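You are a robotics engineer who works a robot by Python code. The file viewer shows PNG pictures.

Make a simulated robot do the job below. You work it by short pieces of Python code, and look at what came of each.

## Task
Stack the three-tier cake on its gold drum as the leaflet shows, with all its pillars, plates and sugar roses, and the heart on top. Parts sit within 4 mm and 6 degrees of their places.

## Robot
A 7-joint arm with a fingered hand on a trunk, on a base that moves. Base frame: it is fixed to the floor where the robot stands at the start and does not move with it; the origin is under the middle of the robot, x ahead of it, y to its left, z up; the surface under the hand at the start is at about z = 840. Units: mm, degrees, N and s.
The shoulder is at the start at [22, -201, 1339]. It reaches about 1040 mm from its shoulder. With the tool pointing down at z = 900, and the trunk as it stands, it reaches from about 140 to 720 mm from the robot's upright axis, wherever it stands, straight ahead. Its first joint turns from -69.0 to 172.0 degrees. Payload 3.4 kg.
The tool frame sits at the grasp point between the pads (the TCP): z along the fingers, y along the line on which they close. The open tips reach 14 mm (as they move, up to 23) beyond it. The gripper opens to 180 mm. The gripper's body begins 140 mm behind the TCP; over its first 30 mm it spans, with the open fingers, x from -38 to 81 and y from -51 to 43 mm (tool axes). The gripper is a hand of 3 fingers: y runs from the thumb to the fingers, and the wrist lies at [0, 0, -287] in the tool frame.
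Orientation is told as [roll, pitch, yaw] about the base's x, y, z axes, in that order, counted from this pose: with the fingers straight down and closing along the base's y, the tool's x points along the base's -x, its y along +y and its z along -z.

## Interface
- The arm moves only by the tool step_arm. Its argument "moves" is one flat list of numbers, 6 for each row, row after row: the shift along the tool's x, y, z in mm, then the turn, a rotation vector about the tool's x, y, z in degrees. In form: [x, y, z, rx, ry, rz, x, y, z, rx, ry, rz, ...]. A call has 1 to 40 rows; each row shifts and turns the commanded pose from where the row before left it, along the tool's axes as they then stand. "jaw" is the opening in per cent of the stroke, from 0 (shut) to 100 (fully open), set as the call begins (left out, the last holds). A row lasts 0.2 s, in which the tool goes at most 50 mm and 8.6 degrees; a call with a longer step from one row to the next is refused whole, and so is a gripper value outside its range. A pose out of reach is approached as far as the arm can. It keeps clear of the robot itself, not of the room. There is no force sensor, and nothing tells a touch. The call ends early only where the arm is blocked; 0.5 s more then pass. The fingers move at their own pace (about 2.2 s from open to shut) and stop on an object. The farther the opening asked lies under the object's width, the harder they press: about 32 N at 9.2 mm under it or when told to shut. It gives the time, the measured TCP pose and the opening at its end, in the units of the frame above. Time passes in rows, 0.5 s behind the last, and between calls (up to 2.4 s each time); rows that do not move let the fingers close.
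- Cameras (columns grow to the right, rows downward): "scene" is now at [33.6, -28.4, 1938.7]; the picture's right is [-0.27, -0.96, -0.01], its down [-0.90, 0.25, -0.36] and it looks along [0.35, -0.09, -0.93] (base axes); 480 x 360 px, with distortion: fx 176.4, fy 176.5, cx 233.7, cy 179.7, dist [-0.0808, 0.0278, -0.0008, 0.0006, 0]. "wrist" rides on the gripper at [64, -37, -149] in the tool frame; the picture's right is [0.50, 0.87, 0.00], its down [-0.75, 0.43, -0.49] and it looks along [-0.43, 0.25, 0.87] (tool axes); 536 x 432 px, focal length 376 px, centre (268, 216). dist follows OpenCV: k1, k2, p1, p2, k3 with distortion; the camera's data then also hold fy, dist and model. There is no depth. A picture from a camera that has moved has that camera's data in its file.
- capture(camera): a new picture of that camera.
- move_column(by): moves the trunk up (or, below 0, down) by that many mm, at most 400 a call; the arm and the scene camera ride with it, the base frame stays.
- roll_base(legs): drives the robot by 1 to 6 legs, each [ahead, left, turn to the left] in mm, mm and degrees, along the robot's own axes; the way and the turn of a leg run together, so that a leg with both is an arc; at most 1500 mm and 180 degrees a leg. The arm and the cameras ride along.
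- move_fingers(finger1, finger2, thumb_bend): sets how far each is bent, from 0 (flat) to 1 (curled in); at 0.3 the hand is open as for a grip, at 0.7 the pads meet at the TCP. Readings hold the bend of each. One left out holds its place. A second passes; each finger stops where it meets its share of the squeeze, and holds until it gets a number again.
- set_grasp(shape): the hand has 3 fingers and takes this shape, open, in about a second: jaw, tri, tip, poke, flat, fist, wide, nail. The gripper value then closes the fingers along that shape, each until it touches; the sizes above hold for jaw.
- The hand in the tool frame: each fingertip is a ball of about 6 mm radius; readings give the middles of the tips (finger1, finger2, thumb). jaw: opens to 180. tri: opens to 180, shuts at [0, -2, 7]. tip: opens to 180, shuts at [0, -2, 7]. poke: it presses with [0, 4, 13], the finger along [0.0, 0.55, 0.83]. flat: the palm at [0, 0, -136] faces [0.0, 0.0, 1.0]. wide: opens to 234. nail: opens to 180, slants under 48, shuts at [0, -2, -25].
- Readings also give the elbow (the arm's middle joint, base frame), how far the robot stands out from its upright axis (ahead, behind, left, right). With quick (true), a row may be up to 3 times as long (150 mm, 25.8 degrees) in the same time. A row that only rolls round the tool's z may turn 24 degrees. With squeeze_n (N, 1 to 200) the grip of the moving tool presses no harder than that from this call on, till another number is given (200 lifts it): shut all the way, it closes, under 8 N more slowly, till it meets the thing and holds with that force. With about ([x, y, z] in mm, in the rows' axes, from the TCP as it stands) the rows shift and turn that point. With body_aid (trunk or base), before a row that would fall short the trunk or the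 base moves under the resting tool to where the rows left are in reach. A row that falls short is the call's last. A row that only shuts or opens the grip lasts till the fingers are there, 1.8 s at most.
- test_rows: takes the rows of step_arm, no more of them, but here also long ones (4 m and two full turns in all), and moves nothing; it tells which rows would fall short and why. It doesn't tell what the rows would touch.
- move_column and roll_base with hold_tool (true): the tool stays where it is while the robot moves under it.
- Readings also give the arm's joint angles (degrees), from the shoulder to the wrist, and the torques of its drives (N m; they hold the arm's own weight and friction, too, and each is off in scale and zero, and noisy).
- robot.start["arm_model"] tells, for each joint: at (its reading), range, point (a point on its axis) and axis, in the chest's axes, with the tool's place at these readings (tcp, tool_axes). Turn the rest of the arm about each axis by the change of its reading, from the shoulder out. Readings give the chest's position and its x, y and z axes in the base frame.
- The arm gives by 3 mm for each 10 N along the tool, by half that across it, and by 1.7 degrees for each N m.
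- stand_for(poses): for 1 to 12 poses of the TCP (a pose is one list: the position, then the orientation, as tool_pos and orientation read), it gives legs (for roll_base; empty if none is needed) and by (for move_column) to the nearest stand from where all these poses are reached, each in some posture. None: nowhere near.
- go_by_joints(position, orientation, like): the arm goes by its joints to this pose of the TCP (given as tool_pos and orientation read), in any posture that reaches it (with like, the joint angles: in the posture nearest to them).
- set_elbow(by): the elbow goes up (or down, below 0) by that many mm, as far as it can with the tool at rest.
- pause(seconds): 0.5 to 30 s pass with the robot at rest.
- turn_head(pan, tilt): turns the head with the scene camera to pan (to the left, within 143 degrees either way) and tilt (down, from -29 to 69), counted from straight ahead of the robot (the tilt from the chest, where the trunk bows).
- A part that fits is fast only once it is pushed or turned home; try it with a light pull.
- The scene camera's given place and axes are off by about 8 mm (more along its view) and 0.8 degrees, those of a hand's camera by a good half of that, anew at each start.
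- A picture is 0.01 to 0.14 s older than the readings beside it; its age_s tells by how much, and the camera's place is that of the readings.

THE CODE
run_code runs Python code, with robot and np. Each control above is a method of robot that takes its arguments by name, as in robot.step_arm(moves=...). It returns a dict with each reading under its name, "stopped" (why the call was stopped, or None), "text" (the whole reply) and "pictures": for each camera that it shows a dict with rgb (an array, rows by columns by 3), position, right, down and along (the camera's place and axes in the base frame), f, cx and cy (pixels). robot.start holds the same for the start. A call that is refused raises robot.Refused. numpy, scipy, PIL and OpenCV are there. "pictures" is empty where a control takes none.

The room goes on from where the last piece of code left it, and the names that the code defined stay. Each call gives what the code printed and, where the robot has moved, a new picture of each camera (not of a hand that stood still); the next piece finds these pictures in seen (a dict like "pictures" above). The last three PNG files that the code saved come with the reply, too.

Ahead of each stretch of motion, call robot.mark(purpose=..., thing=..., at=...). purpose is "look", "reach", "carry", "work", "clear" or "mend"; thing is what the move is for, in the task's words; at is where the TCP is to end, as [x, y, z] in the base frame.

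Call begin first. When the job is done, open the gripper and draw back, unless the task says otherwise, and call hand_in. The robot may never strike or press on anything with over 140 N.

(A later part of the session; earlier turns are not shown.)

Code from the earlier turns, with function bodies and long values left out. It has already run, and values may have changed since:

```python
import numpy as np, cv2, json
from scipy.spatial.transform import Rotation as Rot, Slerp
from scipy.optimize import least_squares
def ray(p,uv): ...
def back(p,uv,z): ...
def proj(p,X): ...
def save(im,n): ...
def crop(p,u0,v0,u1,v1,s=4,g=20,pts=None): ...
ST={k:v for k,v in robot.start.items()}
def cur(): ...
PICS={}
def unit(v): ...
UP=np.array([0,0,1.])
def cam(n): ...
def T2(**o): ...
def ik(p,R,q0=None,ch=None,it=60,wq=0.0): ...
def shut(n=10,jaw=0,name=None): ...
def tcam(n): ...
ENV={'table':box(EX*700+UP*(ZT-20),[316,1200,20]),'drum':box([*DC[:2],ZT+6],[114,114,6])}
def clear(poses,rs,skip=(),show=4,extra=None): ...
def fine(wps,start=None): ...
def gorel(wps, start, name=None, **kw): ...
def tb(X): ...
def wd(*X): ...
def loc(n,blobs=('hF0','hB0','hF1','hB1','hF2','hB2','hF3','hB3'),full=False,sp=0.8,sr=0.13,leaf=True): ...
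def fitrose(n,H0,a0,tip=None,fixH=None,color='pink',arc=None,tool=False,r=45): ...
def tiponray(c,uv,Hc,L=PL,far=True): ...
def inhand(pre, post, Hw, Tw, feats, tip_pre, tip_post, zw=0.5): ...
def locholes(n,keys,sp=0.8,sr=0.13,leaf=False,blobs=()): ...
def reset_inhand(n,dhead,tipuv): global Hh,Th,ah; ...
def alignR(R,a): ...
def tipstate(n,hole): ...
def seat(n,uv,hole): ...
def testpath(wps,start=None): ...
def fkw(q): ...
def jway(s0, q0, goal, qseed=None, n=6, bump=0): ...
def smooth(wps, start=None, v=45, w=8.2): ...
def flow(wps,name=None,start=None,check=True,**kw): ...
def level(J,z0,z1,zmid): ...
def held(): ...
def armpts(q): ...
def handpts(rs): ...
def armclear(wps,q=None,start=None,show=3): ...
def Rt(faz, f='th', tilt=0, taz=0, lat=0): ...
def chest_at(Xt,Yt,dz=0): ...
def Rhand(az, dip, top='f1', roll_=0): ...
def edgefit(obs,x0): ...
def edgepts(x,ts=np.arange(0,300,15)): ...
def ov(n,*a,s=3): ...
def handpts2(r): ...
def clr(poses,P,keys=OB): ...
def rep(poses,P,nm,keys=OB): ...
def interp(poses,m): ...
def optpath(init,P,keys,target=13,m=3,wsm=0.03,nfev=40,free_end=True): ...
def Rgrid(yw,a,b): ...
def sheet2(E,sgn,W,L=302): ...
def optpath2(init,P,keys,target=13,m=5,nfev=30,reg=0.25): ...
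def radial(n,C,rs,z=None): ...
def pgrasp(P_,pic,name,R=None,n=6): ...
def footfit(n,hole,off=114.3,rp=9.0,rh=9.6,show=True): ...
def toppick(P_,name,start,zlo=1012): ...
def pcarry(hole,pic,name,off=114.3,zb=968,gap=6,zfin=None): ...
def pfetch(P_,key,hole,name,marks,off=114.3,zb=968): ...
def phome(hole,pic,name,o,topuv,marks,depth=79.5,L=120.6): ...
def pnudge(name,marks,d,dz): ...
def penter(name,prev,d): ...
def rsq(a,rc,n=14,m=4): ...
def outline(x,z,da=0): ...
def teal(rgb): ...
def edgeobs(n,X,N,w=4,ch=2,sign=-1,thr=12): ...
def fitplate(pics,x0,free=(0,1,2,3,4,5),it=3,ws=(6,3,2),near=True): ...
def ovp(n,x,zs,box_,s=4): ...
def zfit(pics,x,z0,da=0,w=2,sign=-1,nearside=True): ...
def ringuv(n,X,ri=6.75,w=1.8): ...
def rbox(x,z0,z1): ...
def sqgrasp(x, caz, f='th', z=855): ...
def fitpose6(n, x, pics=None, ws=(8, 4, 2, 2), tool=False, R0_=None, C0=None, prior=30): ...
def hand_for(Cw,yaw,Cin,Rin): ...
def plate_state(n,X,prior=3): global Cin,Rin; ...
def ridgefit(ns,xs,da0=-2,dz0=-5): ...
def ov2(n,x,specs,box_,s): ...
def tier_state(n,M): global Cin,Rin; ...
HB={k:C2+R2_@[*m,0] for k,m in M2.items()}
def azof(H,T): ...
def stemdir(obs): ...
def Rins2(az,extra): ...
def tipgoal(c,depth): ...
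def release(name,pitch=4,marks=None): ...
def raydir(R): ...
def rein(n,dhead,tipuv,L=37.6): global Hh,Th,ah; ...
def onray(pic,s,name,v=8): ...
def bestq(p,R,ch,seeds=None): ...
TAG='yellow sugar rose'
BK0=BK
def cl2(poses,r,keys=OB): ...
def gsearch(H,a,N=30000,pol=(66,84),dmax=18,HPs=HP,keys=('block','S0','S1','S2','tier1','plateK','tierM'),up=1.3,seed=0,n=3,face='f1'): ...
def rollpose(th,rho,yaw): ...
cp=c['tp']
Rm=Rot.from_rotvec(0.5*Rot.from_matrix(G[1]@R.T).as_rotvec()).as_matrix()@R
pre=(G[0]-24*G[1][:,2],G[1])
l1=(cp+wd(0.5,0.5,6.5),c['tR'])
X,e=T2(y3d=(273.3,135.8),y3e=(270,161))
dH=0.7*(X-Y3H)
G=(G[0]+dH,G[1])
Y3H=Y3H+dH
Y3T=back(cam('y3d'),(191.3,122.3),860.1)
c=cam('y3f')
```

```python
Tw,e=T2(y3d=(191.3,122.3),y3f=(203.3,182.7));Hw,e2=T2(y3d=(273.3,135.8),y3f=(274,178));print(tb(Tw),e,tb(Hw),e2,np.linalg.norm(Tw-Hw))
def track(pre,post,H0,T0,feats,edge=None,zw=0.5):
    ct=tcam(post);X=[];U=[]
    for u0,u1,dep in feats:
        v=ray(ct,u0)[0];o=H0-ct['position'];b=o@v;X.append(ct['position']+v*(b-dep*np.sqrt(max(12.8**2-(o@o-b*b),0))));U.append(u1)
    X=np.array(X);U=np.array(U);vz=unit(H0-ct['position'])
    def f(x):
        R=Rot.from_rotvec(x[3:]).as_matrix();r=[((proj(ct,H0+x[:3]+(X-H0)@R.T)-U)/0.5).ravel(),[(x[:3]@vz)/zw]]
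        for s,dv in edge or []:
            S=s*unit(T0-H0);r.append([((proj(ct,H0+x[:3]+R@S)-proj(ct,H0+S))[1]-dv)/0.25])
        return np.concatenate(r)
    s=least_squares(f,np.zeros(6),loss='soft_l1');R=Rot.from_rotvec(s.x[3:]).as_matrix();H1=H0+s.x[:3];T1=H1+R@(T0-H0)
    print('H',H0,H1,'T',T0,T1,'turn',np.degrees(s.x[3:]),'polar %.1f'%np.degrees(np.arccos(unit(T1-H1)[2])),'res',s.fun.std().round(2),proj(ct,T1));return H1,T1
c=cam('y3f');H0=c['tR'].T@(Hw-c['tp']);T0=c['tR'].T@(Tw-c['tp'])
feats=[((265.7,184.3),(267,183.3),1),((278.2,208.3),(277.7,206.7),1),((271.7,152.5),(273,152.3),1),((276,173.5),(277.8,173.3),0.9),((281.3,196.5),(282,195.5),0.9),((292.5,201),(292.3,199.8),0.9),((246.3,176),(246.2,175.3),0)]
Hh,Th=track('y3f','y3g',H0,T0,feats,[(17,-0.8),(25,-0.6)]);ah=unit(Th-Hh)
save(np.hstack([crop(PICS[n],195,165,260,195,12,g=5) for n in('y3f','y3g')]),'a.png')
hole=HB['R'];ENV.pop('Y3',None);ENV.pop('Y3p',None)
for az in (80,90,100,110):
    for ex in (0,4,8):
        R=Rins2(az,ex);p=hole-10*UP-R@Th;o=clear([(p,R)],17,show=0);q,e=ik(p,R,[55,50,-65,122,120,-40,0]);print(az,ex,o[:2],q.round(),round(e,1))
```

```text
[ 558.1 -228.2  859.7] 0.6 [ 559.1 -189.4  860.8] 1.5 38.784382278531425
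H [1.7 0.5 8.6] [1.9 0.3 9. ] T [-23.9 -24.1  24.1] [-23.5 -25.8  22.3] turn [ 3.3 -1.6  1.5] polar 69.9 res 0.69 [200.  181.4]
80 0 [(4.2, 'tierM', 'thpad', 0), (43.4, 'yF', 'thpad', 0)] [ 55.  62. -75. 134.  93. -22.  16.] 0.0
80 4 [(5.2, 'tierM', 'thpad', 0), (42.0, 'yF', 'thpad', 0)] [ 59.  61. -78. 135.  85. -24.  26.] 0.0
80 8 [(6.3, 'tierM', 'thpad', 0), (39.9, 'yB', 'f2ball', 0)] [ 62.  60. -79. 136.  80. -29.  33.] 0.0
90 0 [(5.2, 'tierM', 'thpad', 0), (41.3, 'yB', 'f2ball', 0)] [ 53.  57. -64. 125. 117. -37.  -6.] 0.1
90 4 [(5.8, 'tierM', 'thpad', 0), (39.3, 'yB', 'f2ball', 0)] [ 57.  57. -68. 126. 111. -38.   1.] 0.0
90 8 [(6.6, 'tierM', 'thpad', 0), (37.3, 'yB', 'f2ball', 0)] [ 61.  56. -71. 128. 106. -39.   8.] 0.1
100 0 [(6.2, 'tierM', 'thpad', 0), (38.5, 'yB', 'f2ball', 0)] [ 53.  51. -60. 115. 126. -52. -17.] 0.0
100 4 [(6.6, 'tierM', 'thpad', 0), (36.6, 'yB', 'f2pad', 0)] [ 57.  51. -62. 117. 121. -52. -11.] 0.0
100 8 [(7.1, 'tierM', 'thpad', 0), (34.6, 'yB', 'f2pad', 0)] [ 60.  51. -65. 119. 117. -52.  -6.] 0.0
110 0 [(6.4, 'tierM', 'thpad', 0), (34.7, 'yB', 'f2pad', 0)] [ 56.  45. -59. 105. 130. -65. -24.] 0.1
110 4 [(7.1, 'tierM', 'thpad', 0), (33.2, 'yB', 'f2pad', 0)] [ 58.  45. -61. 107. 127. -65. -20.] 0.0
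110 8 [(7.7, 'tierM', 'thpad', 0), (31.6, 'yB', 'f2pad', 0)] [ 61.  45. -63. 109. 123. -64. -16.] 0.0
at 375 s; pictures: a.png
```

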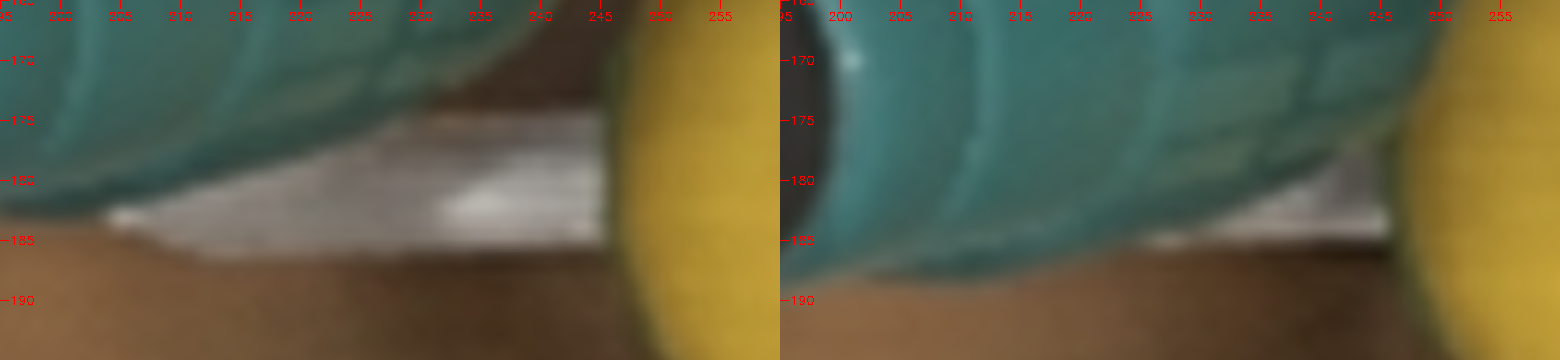

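```python
ct=tcam('y3g');Th=tiponray(ct,(200.3,180.8),Hh,38.2);ah=unit(Th-Hh);print(Th)
Rg=Rins2(100,2);goal=(hole-28*raydir(Rg)-Rg@Th,Rg);print(tb(goal[0]),tb(raydir(Rg)))
p,R=cur();q0=np.array(ST['joint angles'])
w1=(p+wd(0.5,-1,30),R);w2=(p+wd(-6,-3,95),R);q1,e=ik(*w2,q0);print(q1.round(),e)
W,qg=jway(w2,q1,goal,[55,51,-61,116,124,-52,-14],n=6)
for w in W: print(tb(w[0]),tb(w[1][:,2]).round(2))
pos=[wd(550,-186,1000),wd(545,-172,1040),wd(541,-150,1075),wd(539,-120,1100),wd(537,-80,1110),goal[0]]
wps=[(w1[0],w1[1],12,5),(w2[0],w2[1],28,5)]+[(a,w[1],40,8) for a,w in zip(pos,W)];wps[-1]=(goal[0],goal[1],28,8)
o=clear(fine(wps)[:17],17,extra=held(),show=6);o=clear(fine(wps)[17:],17,extra=held(),show=6);armclear(wps);testpath(wps)
```

```text
[-22.9 -25.9  21.7]
[ 534.2  -44.9 1106. ] [ 0.2  0.8 -0.6]
[  86.   22. -101.   94.  101. -106.   25.] 0.1488674304620665
  goal q [ 55.  55. -58. 118. 127. -54. -15.] err 0.0
[ 524.7 -143.3  947.3] [-0.5 -0.1 -0.9]
[504.  -99.7 953.9] [-0.5  0.2 -0.8]
[496.8 -65.4 978.4] [-0.5  0.4 -0.8]
[ 501.7  -44.3 1015.1] [-0.4  0.7 -0.6]
[ 515.5  -37.8 1059. ] [-0.3  0.8 -0.5]
[ 534.2  -44.9 1106. ] [-0.2  0.9 -0.4]
  clear [(5.2, 'S1', 'f2pad', 10), (8.0, 'block', 'thpad', 0), (8.4, 'rackbase', 'held', 0), (9.6, 'S0', 'f1pad', 3), (15.0, 'table', 'held', 0), (46.4, 'tier1', 'f1prox', 0)] of 17
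  clear [(15.5, 'tierM', 'held', 31), (30.7, 'S0', 'f2pad', 0), (31.4, 'S1', 'f2pad', 0), (63.2, 'S2', 'held', 0), (64.0, 'yF', 'held', 31), (67.4, 'yB', 'f2ball', 31)] of 32
  arm [(54.8, 'tierM', 5, 0), (79.8, 'leaf', 3, 0), (81.0, 'plateK', 5, 0)] q [ 61.  56. -65. 117. 131. -51. -18.] ikerr 0.0
['every row is in reach', 'fingertips at the last pose, as now bent (base frame): [[513.0, -121.0, 1118.0], [535.0, -128.0, 1099.0], [507.0, -131.0, 1092.0]]']
at 375 s; pictures: scene, wrist
```

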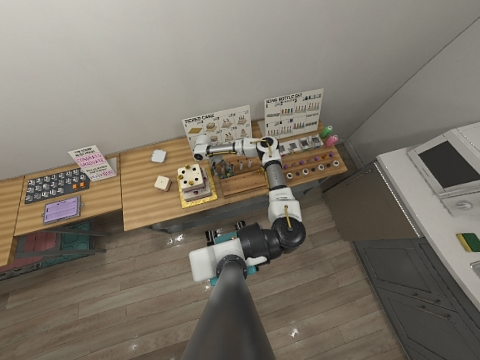

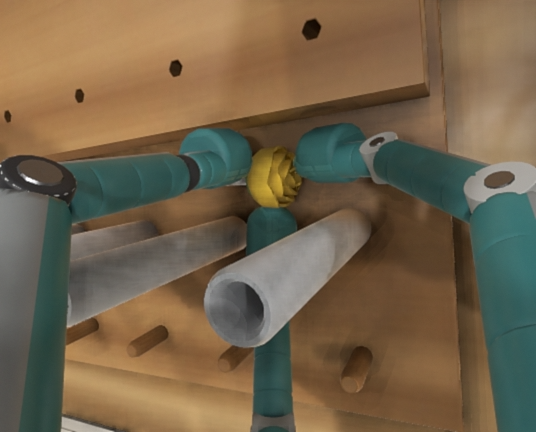

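```python
w1=(p+wd(-1,0,30),R);w2=(p+wd(-11,1,95),R);pos[0]=wd(546,-182,1000);pos[1]=wd(542,-170,1040)
wps=[(w1[0],w1[1],12,5),(w2[0],w2[1],28,5)]+[(a,w[1],40,8) for a,w in zip(pos,W)];wps[-1]=(goal[0],goal[1],28,8)
o=clear(fine(wps)[:17],17,extra=held(),show=4)
if o[0][0]>6:
    robot.mark(purpose='carry',thing=TAG,at=(hole-10*UP-Rg@Th).round(1).tolist())
    flow(wps,'y3h');BK=[k for k in BK0 if k not in('BB','BL','BF')];locholes('y3h',BK,leaf=True);c=tipstate('y3h',hole)
    save(np.hstack([crop(PICS[n],185,130,315,230,6,g=10,pts=pp) for n,pp in(('y3g',None),('y3h',[proj(c,hole),proj(tcam('y3h'),Th)]))]),'a.png');print(proj(c,hole),proj(tcam('y3h'),Th))
```

```text
clear [(7.7, 'block', 'thpad', 0), (7.8, 'S1', 'f2pad', 3), (8.4, 'rackbase', 'held', 0), (10.3, 'S0', 'f1pad', 0)] of 17
t 378.9 pos [517.6, -135.3, 1105.2] ori [61.2, 39.6, -19.0] open 22.4 stop None 
  q [63.3, 55.5, -68.4, 117.4, 130.2, -49.2, -17.2] bend [0.66, 0.66, 0.65]
  rows 18 err [-1.4 -1.1 -0.8] [-0.3  0.   0. ] elbow [228.0, -618.1, 1238.8]
y3h 5 marks ['BFL', 'BFR', 'BBR'] rms 0.35 [-0.05, 0.07, -0.17, 0.4, 0.78, 2.0]
tip rel hole: along view -23.89 across 0.52 up 17.17 axis [-0.001, -0.041, -0.999]
[199.9 181.9] [200.3 180.8]
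at 379 s; pictures: scene, wrist, a.png
```

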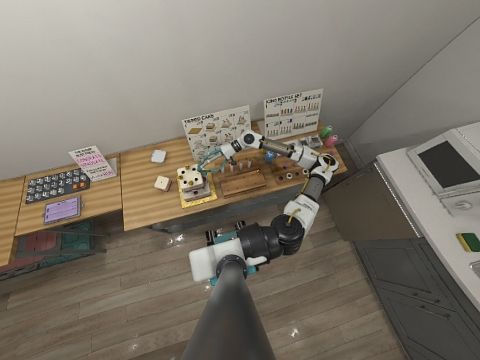

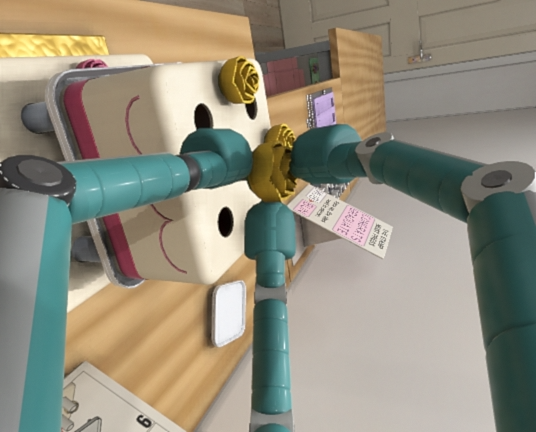

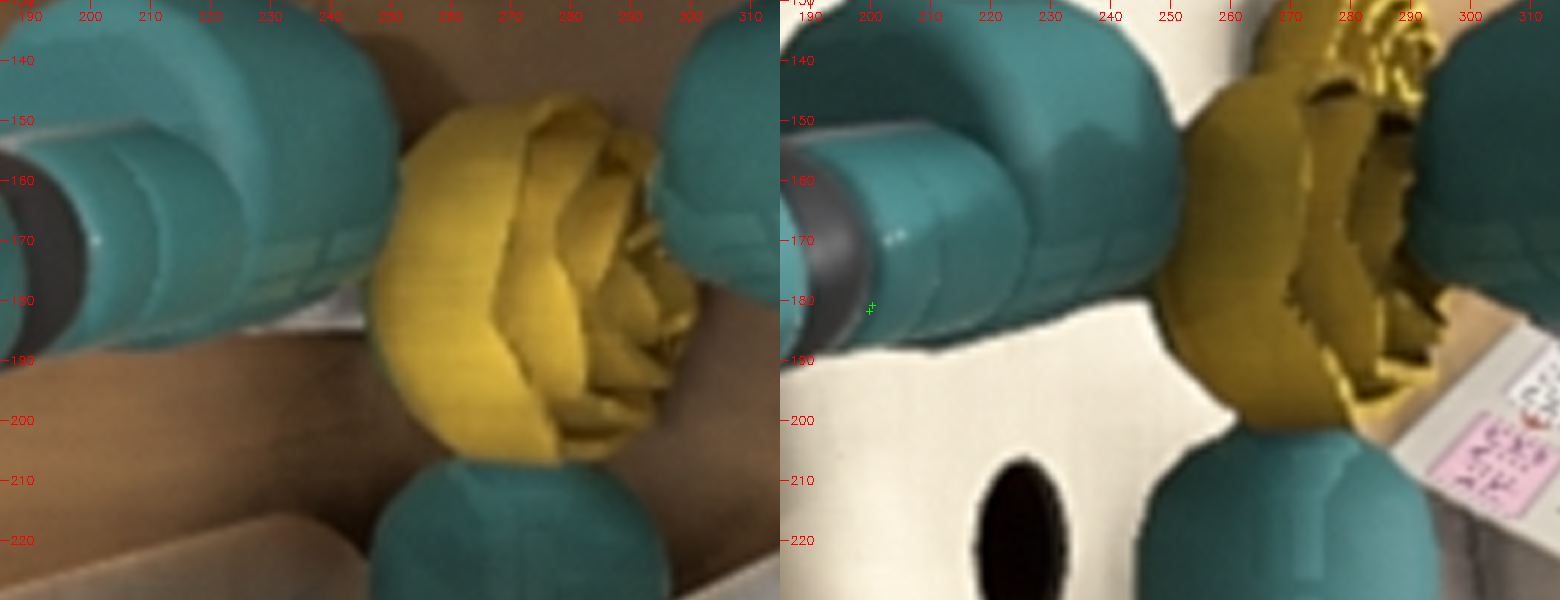

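```python
def enh(n,box,s=13,lo=None):
    im=PICS[n]['rgb'].astype(float);g=np.log(im[:,:,0]+im[:,:,1]+8);u0,v0,u1,v1=box;sub=g[v0:v1,u0:u1];a,b=lo or np.percentile(sub,[3,85]);G_=np.clip((g-a)/(b-a),0,1)*255
    return crop(np.repeat(G_[:,:,None],3,2).astype(np.uint8),*box,s,g=5)
save(np.hstack([enh('y3g',(243,137,305,212),12),enh('y3h',(243,137,305,212),12,(4.2,5.6))]),'a.png')
save(np.hstack([enh('y3f',(243,137,305,212),12),enh('y3d',(243,100,305,175),12)]),'b.png')
```

```text
at 379 s; pictures: a.png, b.png
```

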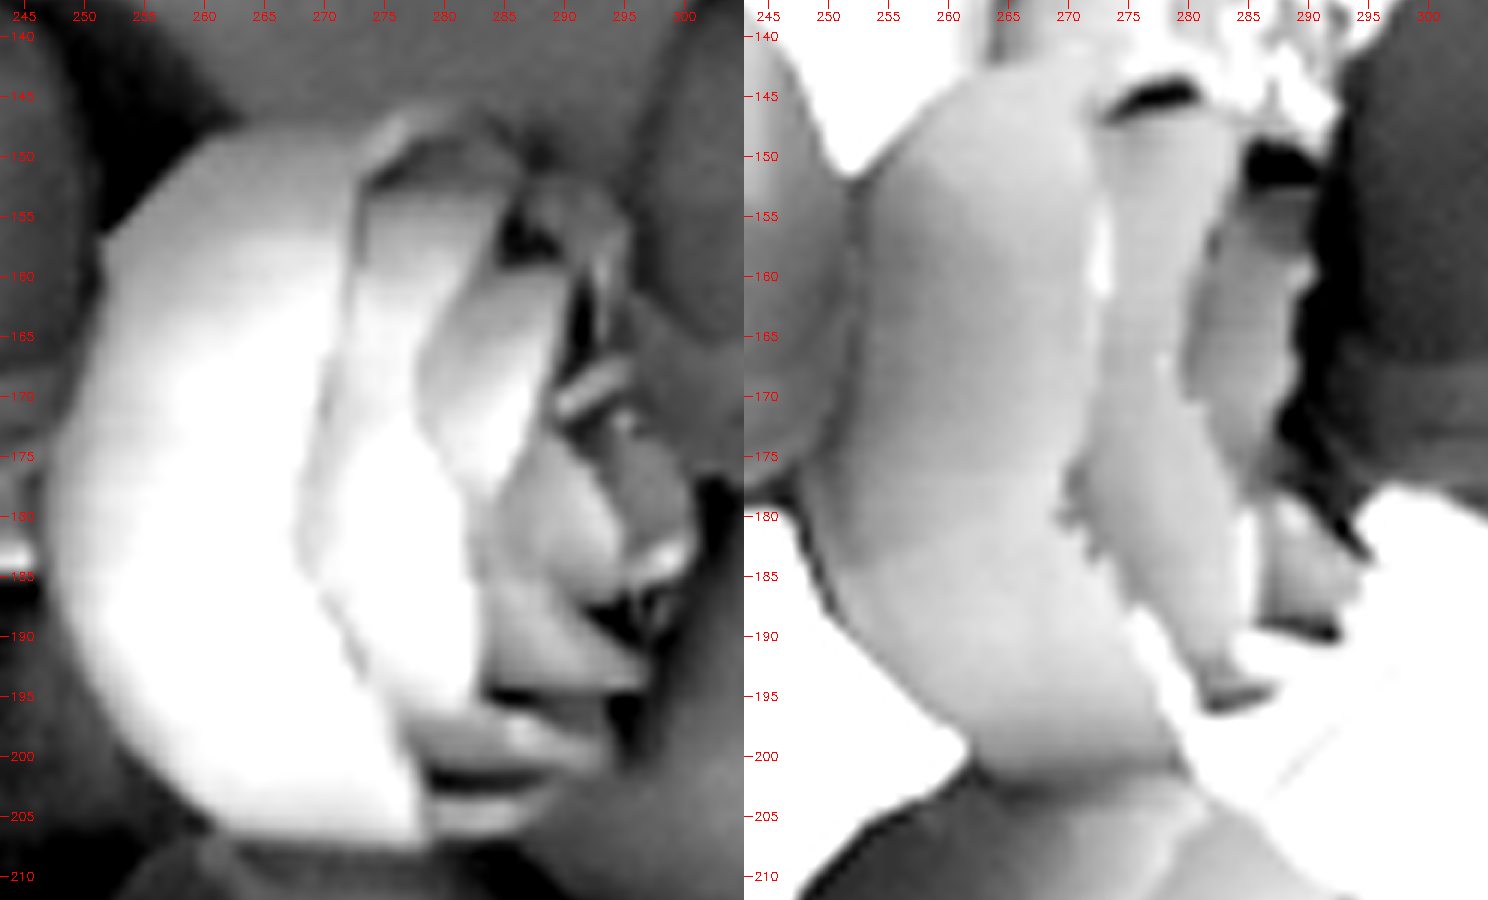

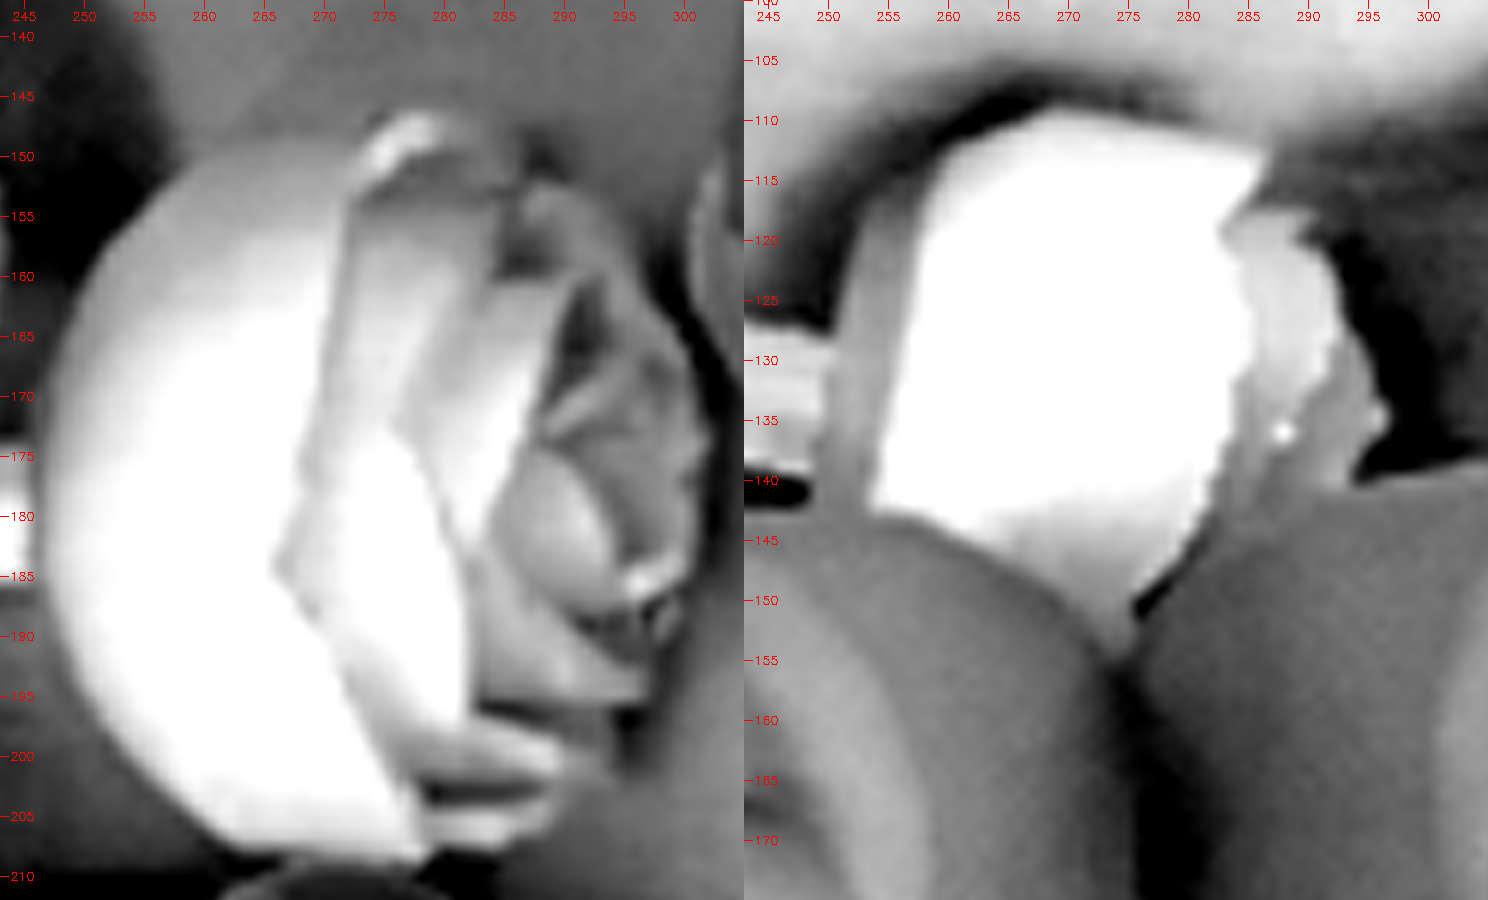

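```python
from scipy.ndimage import map_coordinates,gaussian_filter
def edgept(n,pts,nrm,sign,w=2.0,chan=None):
    im=PICS[n]['rgb'].astype(float);g=gaussian_filter(np.log(im[:,:,0]+im[:,:,1]+8) if chan is None else chan(im),0.5);out=[]
    for p_,nn in zip(pts,nrm):
        nn=unit(np.array(nn,float));t=np.array([-nn[1],nn[0]]);s=np.arange(-w-0.5,w+0.51,0.1)
        v=np.mean([map_coordinates(g,[p_[1]+s*nn[1]+k*t[1],p_[0]+s*nn[0]+k*t[0]],order=3) for k in(-1,0,1)],0);d=np.gradient(v)*sign if sign else np.abs(np.gradient(v));i=5+d[5:-5].argmax();out.append(np.array(p_)+s[i]*nn)
    return np.array(out)
def show2(specs,box,s=12):
    ims=[]
    for n,pts in specs:
        im=PICS[n]['rgb'].astype(float);u0,v0,u1,v1=box;sub=im[v0+10:v1-10,u0+10:u1-10];k=np.clip((im/np.percentile(sub[:,:,0],92))**0.7*235,0,255).astype(np.uint8);ims.append(crop(k,*box,s,g=5,pts=pts))
    return np.hstack(ims)
save(show2([('y3f',None),('y3h',None)],(233,137,305,212),10),'a.png')
c=cam('y3d');a=unit(Tw-Hw)
for uv in [(250.3,127),(253,117),(259.5,113),(264,110.6),(268.5,109),(278,110.5),(287,112.5),(290,118),(296.5,134)]:
    v=ray(c,uv)[0];o=Hw-c['position'];nn=unit(np.cross(v,a));r=abs(o@nn);s_=np.linalg.lstsq(np.c_[v,-a],o,rcond=None)[0][1];print(uv,'s %.1f r %.1f'%(s_,r))
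```

```text
(250.3, 127) s 11.1 r 2.8
(253, 117) s 10.6 r 7.5
(259.5, 113) s 7.9 r 9.8
(264, 110.6) s 6.0 r 11.2
(268.5, 109) s 4.1 r 12.3
(278, 110.5) s -0.4 r 12.4
(287, 112.5) s -4.7 r 12.2
(290, 118) s -6.5 r 10.0
(296.5, 134) s -10.9 r 3.3
at 379 s; pictures: a.png
```

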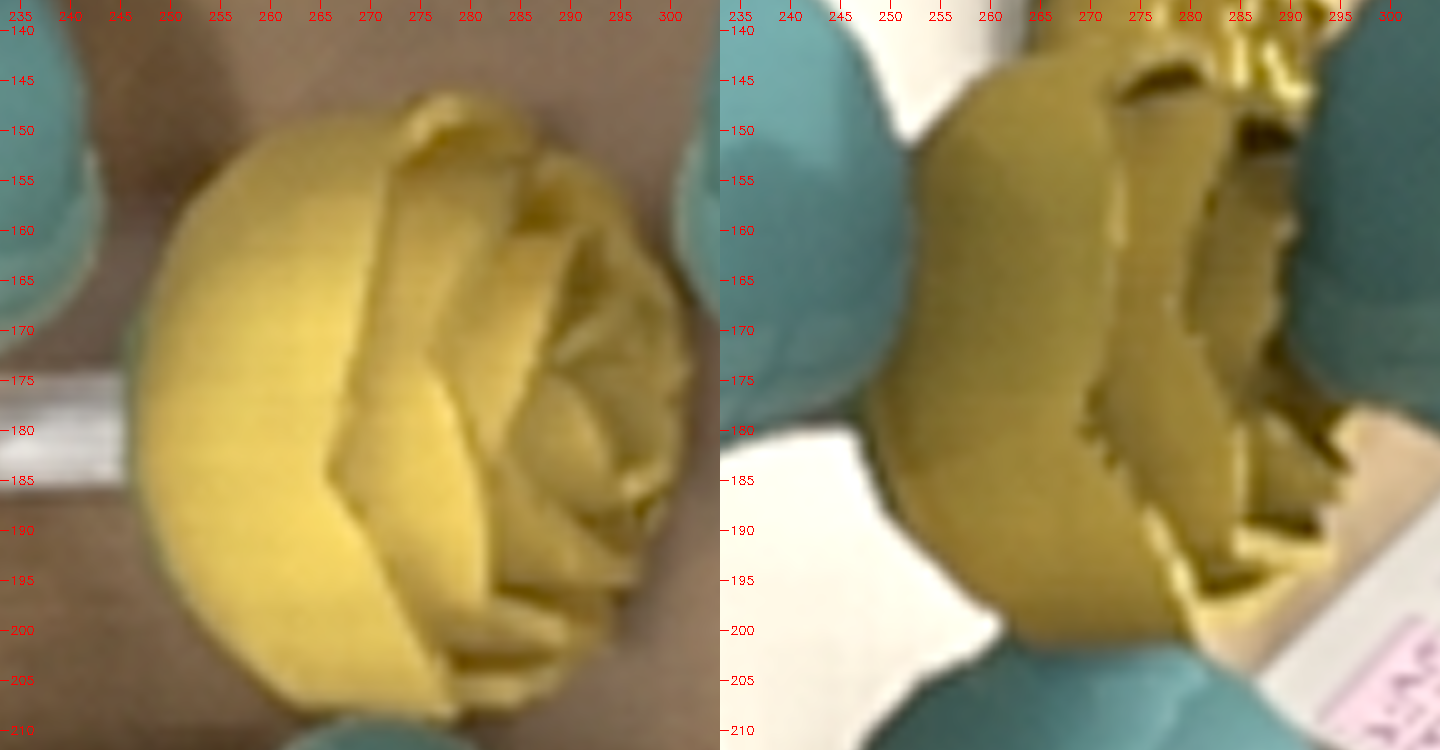

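```python
ct=tcam('y3f');a0=unit(T0-H0)
def oncyl(uv,r):
    v=ray(ct,uv)[0];o=ct['position']-H0;vp=v-a0*(v@a0);op=o-a0*(o@a0);A=vp@vp;B=op@vp;D=B*B-A*(op@op-r*r);return ct['position']+v*(-B-np.sqrt(max(D,0)))/A
def tangent(uv):
    v=ray(ct,uv)[0];t=np.linalg.norm(H0-ct['position'])+np.arange(-20,25,0.1);X=ct['position']+t[:,None]*v;s=(X-H0)@a0;r=np.linalg.norm(X-H0-s[:,None]*a0,axis=1)
    d=np.hypot(np.clip(s-0.5,0,None)/0.97,r)-12.9;d=np.maximum(d,s-11.2);return X[d.argmin()]
def onstem(uv):
    v=ray(ct,uv)[0];t,s=np.linalg.lstsq(np.c_[v,-a0],H0-ct['position'],rcond=None)[0];return ct['position']+t*v
def pdist(P,C):
    C=np.array(C,float);out=[]
    for p_ in P:
        best=None
        for i,(A,B) in enumerate(zip(C[:-1],C[1:])):
            t=(p_-A)@(B-A)/((B-A)@(B-A));t=np.clip(t,-9 if i==0 else 0,9 if i==len(C)-2 else 1);q=A+t*(B-A);d=np.linalg.norm(p_-q)
            if best is None or d<abs(best): best=d*np.sign((B-A)[0]*(p_-A)[1]-(B-A)[1]*(p_-A)[0])
        out.append(best)
    return np.array(out)
MOD={'r1':[oncyl(u,12.8) for u in[(271.8,154),(271,161),(269.7,170),(267.7,178),(265.7,184.3),(269.5,190.5),(273,197),(276,203)]],
'r2':[oncyl(u,10.6) for u in[(283.3,156),(280,163),(276,172.7),(279.3,180),(281.3,188),(281.5,194)]],
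'r3':[oncyl(u,8.2) for u in[(288,169),(285.3,177)]],
's1':[tangent(u) for u in[(252,156.3),(255,153.3),(260,149.7)]],
's2':[tangent(u) for u in[(246.3,187),(250.3,196),(255,201.7),(259,205)]],
'st':[onstem(u) for u in[(240,185.9),(244,185.7)]],
'j1':[oncyl(u,10.6) for u in[(274,153.7),(280,153.6)]],
'j2':[oncyl(u,8.2) for u in[(284,195.7),(291,195.6)]]}
OBS={'r1':[(271.7,148),(272.3,156),(272,164),(270.8,173),(269.3,179.3),(273,185.5),(276,191.5),(279,198.5)],
'r2':[(284,147.5),(281,158),(279,168),(282.5,175),(284.5,182),(284.5,189.5)],
'r3':[(290,157),(288.7,165),(287,173),(285,178)],
's1':[(252.5,151),(256,146.7),(260,143.7),(264,142.3)],'s2':[(247,180.5),(249,186),(253,191.7),(257,196),(261,199.7)],
'st':[(238,180.2),(245,179.8)],'j1':[(273,147.5),(281,146.3)],'j2':[(285,188.7),(292,188.9)]}
def modelfit(OBS,skip=()):
    vz=unit(H0-ct['position'])
    def f(x):
        R=Rot.from_rotvec(np.radians(x[3:])).as_matrix()
        return np.concatenate([pdist(proj(ct,H0+x[:3]+(np.array(MOD[k])-H0)@R.T),OBS[k])/0.4 for k in OBS if k not in skip]+[[x[:3]@vz/0.7]])
    s=least_squares(f,np.r_[0,-1,0.5,6,-4,0],loss='soft_l1');R=Rot.from_rotvec(np.radians(s.x[3:])).as_matrix();H1=H0+s.x[:3];T1=H1+R@(T0-H0)
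    print(skip,s.x.round(1),'rms',(s.fun.std()*0.4).round(2),'T',T1,'polar %.1f'%np.degrees(np.arccos(unit(T1-H1)[2])),proj(ct,T1));return H1,T1,s
for sk in [(),('st',),('j1','j2'),('r2','r3'),('s1','s2'),('r1',)]: H1,T1,s=modelfit(OBS,sk)
H1,T1,s=modelfit(OBS);print(s.fun.round(1))
```

```text
() [ 2.4 -1.   1.3  5.1  0.8 -1.7] rms 0.51 T [-22.  -25.7  23.6] polar 69.3 [202.1 178. ]
('st',) [ 2.2 -0.9  1.2  4.6 -0.7 -2.6] rms 0.46 T [-22.9 -25.   23. ] polar 70.0 [202.4 180.6]
('j1', 'j2') [ 2.2 -1.   1.8  5.7  1.1 -1.9] rms 0.48 T [-22.2 -25.7  23.9] polar 69.6 [202.  178.1]
('r2', 'r3') [ 2.4 -1.   1.2  4.5  0.8 -1.1] rms 0.48 T [-21.7 -25.7  23.7] polar 69.0 [202.2 177.4]
('s1', 's2') [ 2.1 -2.1  1.1 10.2 -1.  -0.4] rms 0.42 T [-22.2 -28.4  20.1] polar 74.3 [195.6 178.6]
('r1',) [ 2.5 -1.   1.2  3.4 -0.2 -1. ] rms 0.48 T [-21.9 -25.5  23.7] polar 68.9 [202.5 177.8]
() [ 2.4 -1.   1.3  5.1  0.8 -1.7] rms 0.51 T [-22.  -25.7  23.6] polar 69.3 [202.1 178. ]
[-2.3 -0.7 -0.   1.3  2.1  0.7 -0.5 -1.6 -2.2 -0.9  2.5  0.6  0.8  0.3 -2.  -0.2 -1.7 -1.2 -0.7 -0.3  0.3  0.  -1.5  1.2  0.9  0.5  2.2 -0.1 -1.5  0.2]
at 379 s; pictures: none, as the robot has not moved
```

```python
def ov(s):
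    R=Rot.from_rotvec(np.radians(s.x[3:])).as_matrix();return proj(ct,H0+s.x[:3]+(np.vstack([MOD[k] for k in MOD])-H0)@R.T)
sa=modelfit(OBS)[2];sb=modelfit(OBS,('s1','s2'))[2]
save(show2([('y3h',ov(sa)),('y3h',ov(sb))],(236,137,302,207),11),'a.png')
save(show2([('y3f',proj(ct,np.vstack([MOD[k] for k in MOD]))),('y3g',None)],(236,141,306,213),11),'b.png')
print(PICS['y3g']['tips'],PICS['y3h']['tips'])
```

```text
() [ 2.4 -1.   1.3  5.1  0.8 -1.7] rms 0.51 T [-22.  -25.7  23.6] polar 69.3 [202.1 178. ]
('s1', 's2') [ 2.1 -2.1  1.1 10.2 -1.  -0.4] rms 0.42 T [-22.2 -28.4  20.1] polar 74.3 [195.6 178.6]
[[ 14.7   9.1   7.2]
 [-14.5   8.8   6.7]
 [ -0.6 -15.5   6.8]] [[ 14.6   7.    6. ]
 [-12.6   7.    6.5]
 [  0.1 -16.5   6.6]]
at 379 s; pictures: a.png, b.png
```

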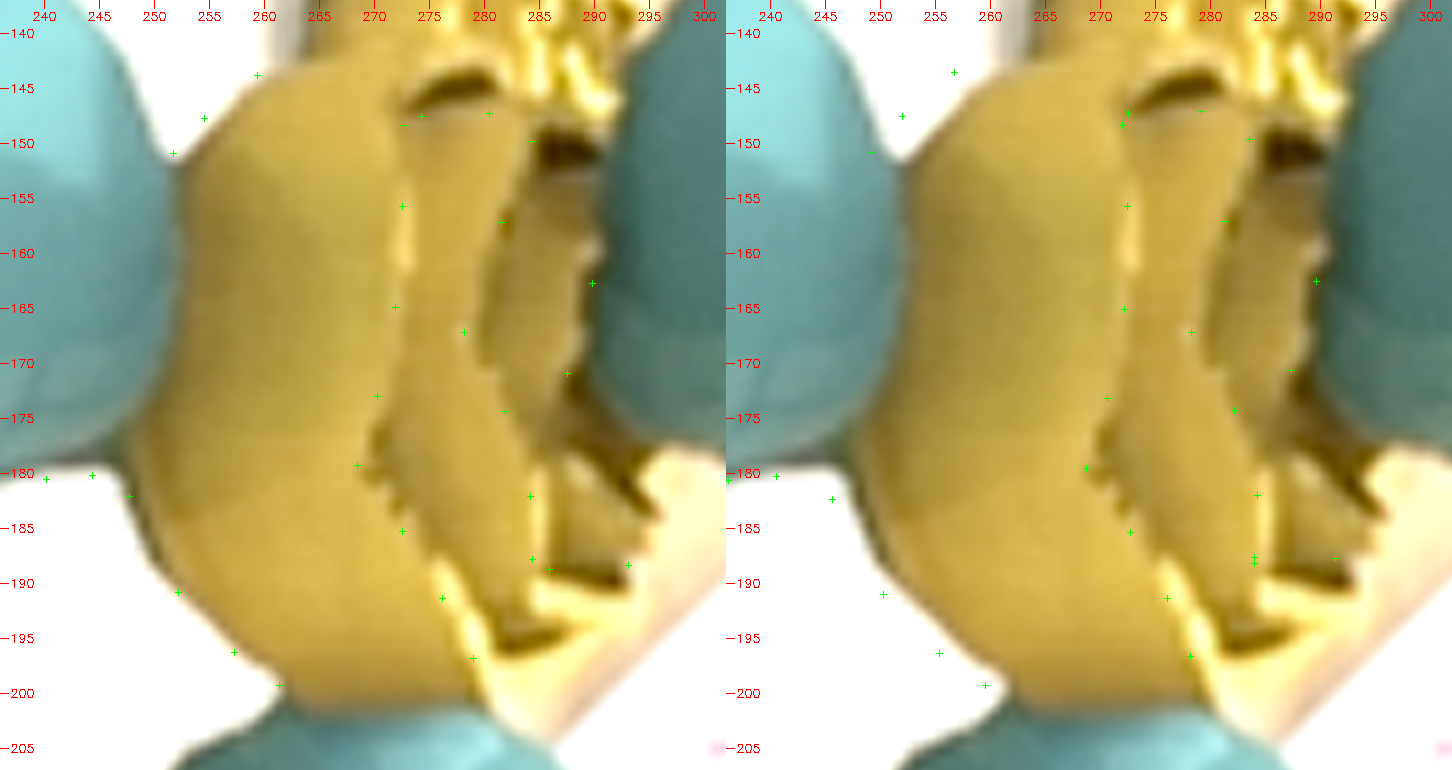

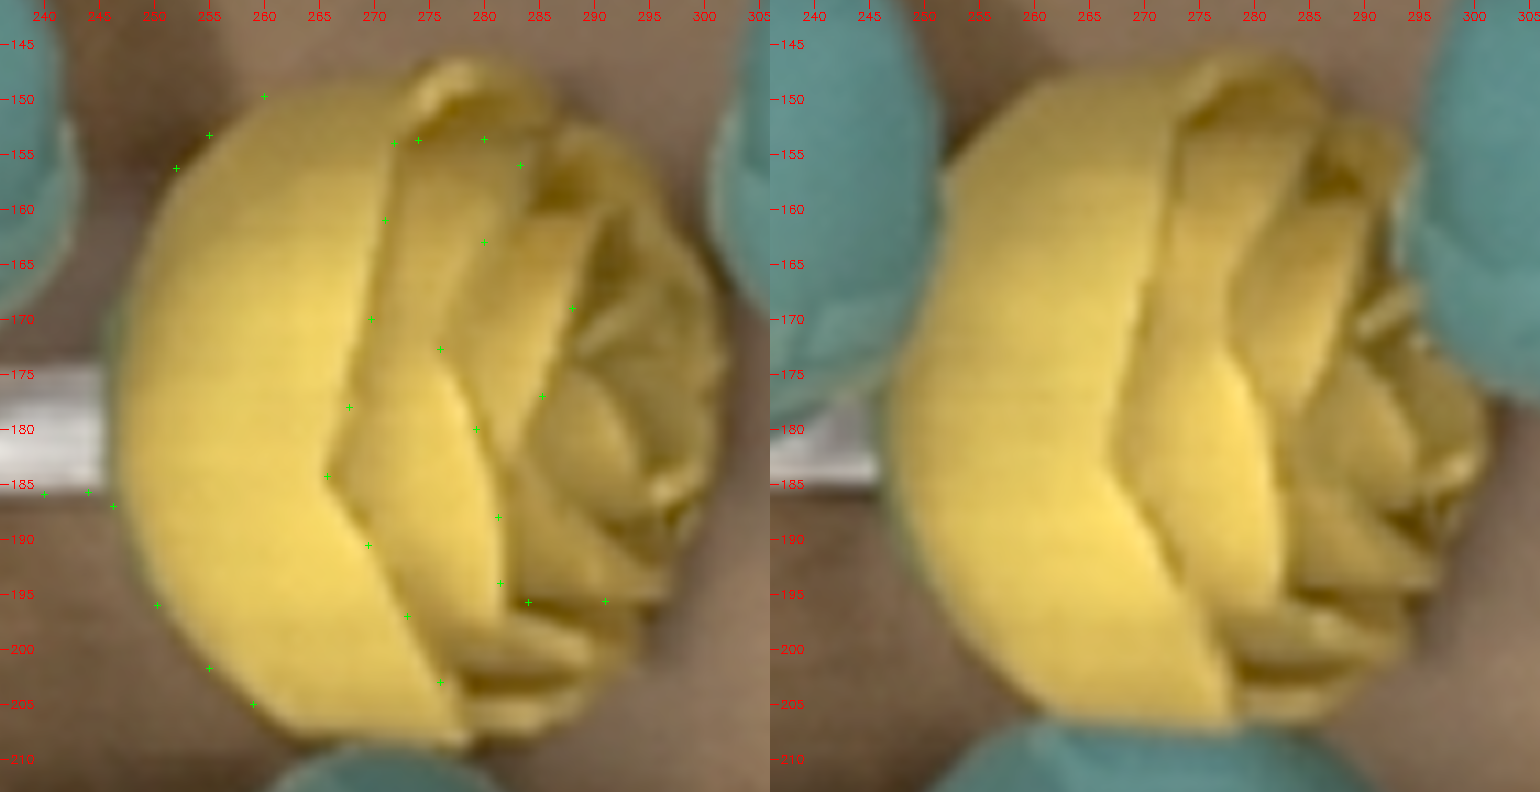

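```python
Ha,Ta,_=modelfit(OBS);Hb,Tb,_=modelfit(OBS,('s1','s2'))
Hh=0.7*Ha+0.3*Hb;Th=0.68*Ta+0.32*Tb;ah=unit(Th-Hh);Th=Hh+38.3*ah;print(Hh,Th)
c=tipstate('y3h',hole);R=c['tR'];dn=unit(raydir(R)-0.9*UP);print(dn)
g=hole-4.8*dn-R@Th;clear([(g,R),(g-15*UP,R)],17)
gorel([(g+3*UP-4*unit(dn*[1,1,0]),R,8,3),(g,R,4,3)],'y3h','y3i');locholes('y3i',[k for k in BK if k!='BR'],leaf=True);c=tipstate('y3i',hole)
save(show2([('y3h',None),('y3i',[proj(c,hole)])],(185,130,315,230),6),'a.png')
```

```text
() [ 2.4 -1.   1.3  5.1  0.8 -1.7] rms 0.51 T [-22.  -25.7  23.6] polar 69.3 [202.1 178. ]
('s1', 's2') [ 2.1 -2.1  1.1 10.2 -1.  -0.4] rms 0.42 T [-22.2 -28.4  20.1] polar 74.3 [195.6 178.6]
[ 4.  -0.8  9.8] [-21.8 -26.2  22.3]
tip rel hole: along view -23.67 across 1.78 up 17.44 axis [0.033, -0.049, -0.998]
[ 0.2  0.4 -0.9]
  clear [(5.1, 'tierM', 'thpad', 1), (39.1, 'yB', 'f2pad', 1), (49.7, 'yF', 'thball', 1), (70.2, 'plateK', 'thpad', 1)] of 2
t 380.3 pos [529.3, -115.9, 1091.6] ori [61.3, 39.6, -19.0] open 21.8 stop None 
  q [62.8, 52.2, -69.4, 115.6, 127.9, -47.9, -16.6] bend [0.66, 0.67, 0.65]
  err [ 0.4  0.2 -2.4] [ 0.1 -0.1  0.1]
y3i 2 marks ['BFR', 'BBR'] rms 0.12 [0.03, 0.0, 0.0, 0.07, 1.23, 1.82]
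tip rel hole: along view -0.73 across 0.17 up 3.68 axis [0.035, -0.046, -0.998]
at 380 s; pictures: scene, wrist, a.png
```

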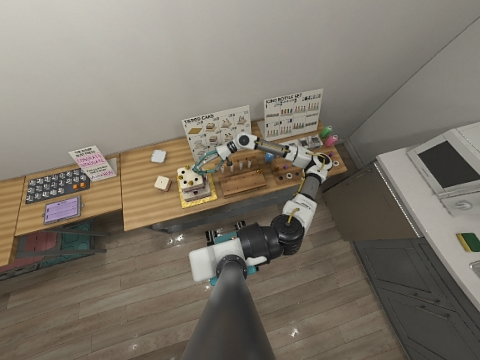

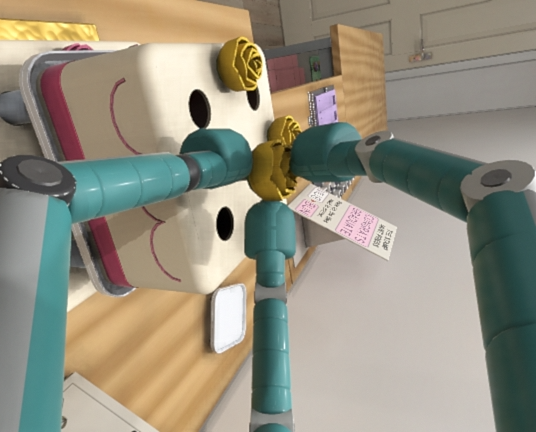

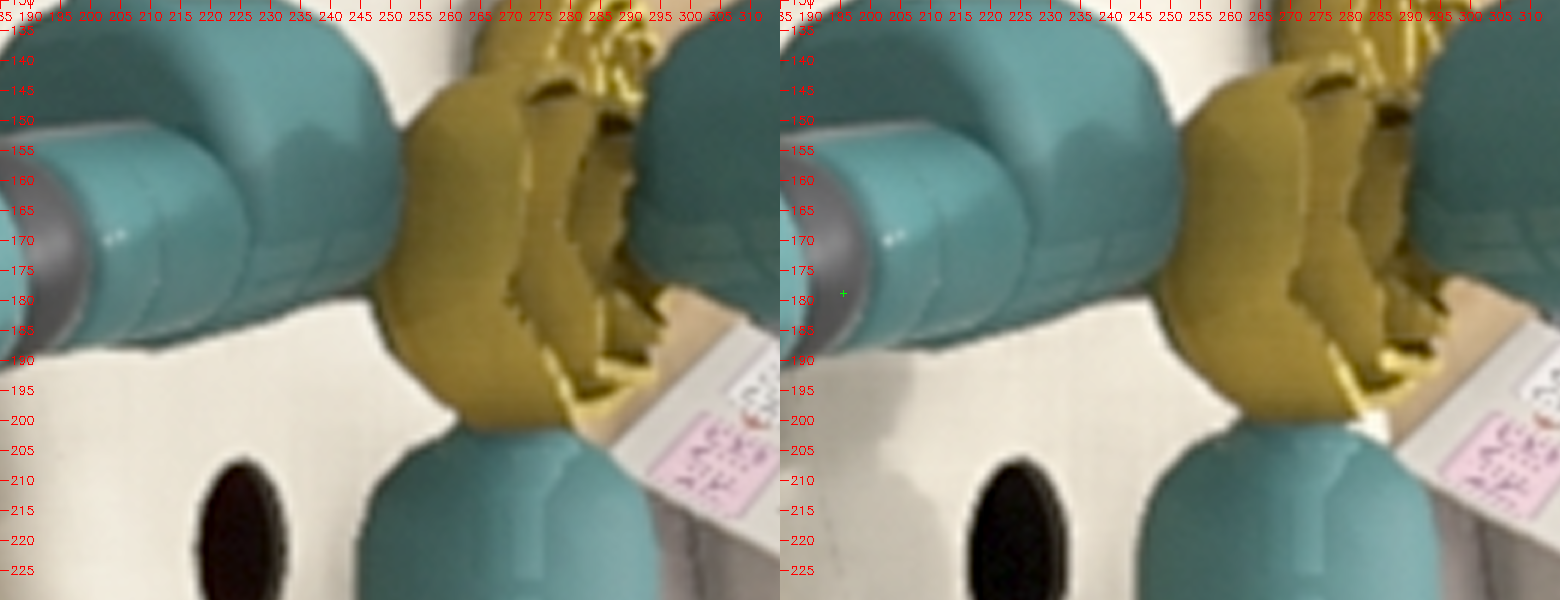

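```python
c=cam('y3i');R=c['tR'];g=c['tp']-7.5*UP
gorel([(g,R,2.7,3)],'y3i','y3j');locholes('y3j',[k for k in BK if k!='BR'],leaf=True);c=tipstate('y3j',hole);print(ST['fingertips'])
save(show2([('y3i',None),('y3j',[proj(c,hole)])],(185,130,315,230),6),'a.png')
```

```text
t 381.3 pos [529.1, -117.1, 1084.4] ori [61.3, 39.4, -19.0] open 21.8 stop None 
  q [63.4, 52.3, -70.8, 115.3, 128.7, -47.3, -17.8] bend [0.66, 0.67, 0.65]
  err [-0.3 -2.4 -1.5] [-0.1 -0.2 -0. ]
y3j 2 marks ['BFR', 'BBR'] rms 0.18 [0.04, 0.02, 0.0, -0.43, 1.87, 1.81]
tip rel hole: along view -1.53 across 0.45 up -3.55 axis [0.038, -0.047, -0.998]
[[14.2, 6.3, 7.1], [-13.6, 6.0, 6.9], [0.1, -16.5, 6.6]]
at 381 s; pictures: scene, wrist, a.png
```

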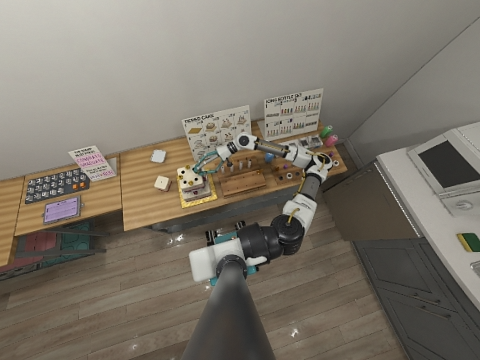

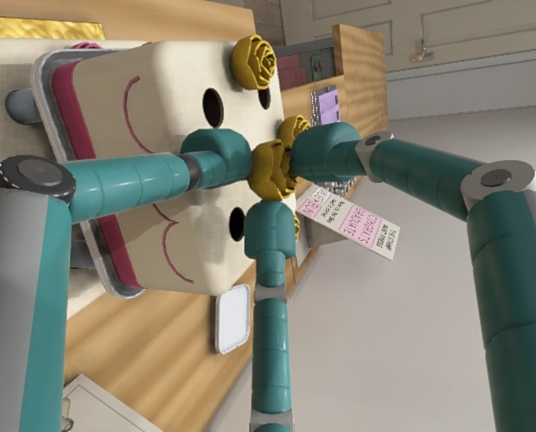

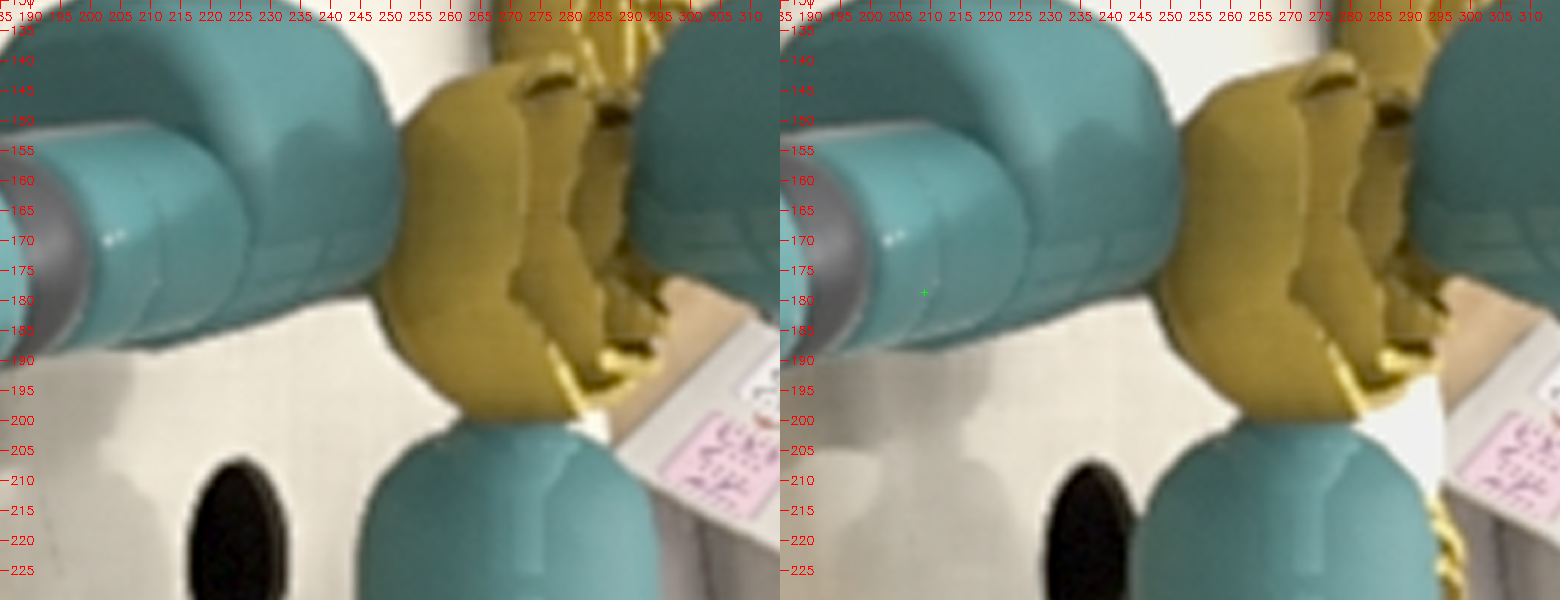

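```python
c=cam('y3j');R=c['tR'];Hc=c['tp']+R@Hh;print(Hc-hole);g=c['tp']-7.3*UP+0.4*(hole-Hc)*[1,1,0]+0.4*unit(R[:,2]*[1,1,0]);clear([(g,R)],17)
gorel([(g,R,2.6,3)],'y3j','y3k');locholes('y3k',[k for k in BK if k!='BR'],leaf=True);c=tipstate('y3k',hole);print(ST['fingertips'])
save(show2([('y3j',None),('y3k',[proj(c,hole)])],(185,130,315,230),6),'a.png')
```

```text
[-2.5  0.6 34.7]
  clear [(4.7, 'tierM', 'thpad', 0), (37.8, 'yB', 'f2ball', 0), (49.1, 'yF', 'thball', 0), (69.9, 'plateK', 'thpad', 0)] of 1
t 382.4 pos [529.7, -115.3, 1076.7] ori [61.3, 39.4, -19.0] open 22.2 stop None 
  q [62.6, 51.9, -70.9, 114.7, 128.4, -47.3, -18.6] bend [0.66, 0.67, 0.65]
  err [ 0.  -0.2 -2.2] [-0. -0. -0.]
y3k 1 marks ['BFR'] rms 0.18 [0.03, 0.02, -0.01, -0.1, 0.86, 1.94]
tip rel hole: along view -0.42 across -0.06 up -11.11 axis [0.038, -0.047, -0.998]
[[13.4, 6.5, 6.1], [-13.1, 6.2, 5.8], [0.1, -16.5, 6.6]]
at 382 s; pictures: scene, wrist, a.png
```

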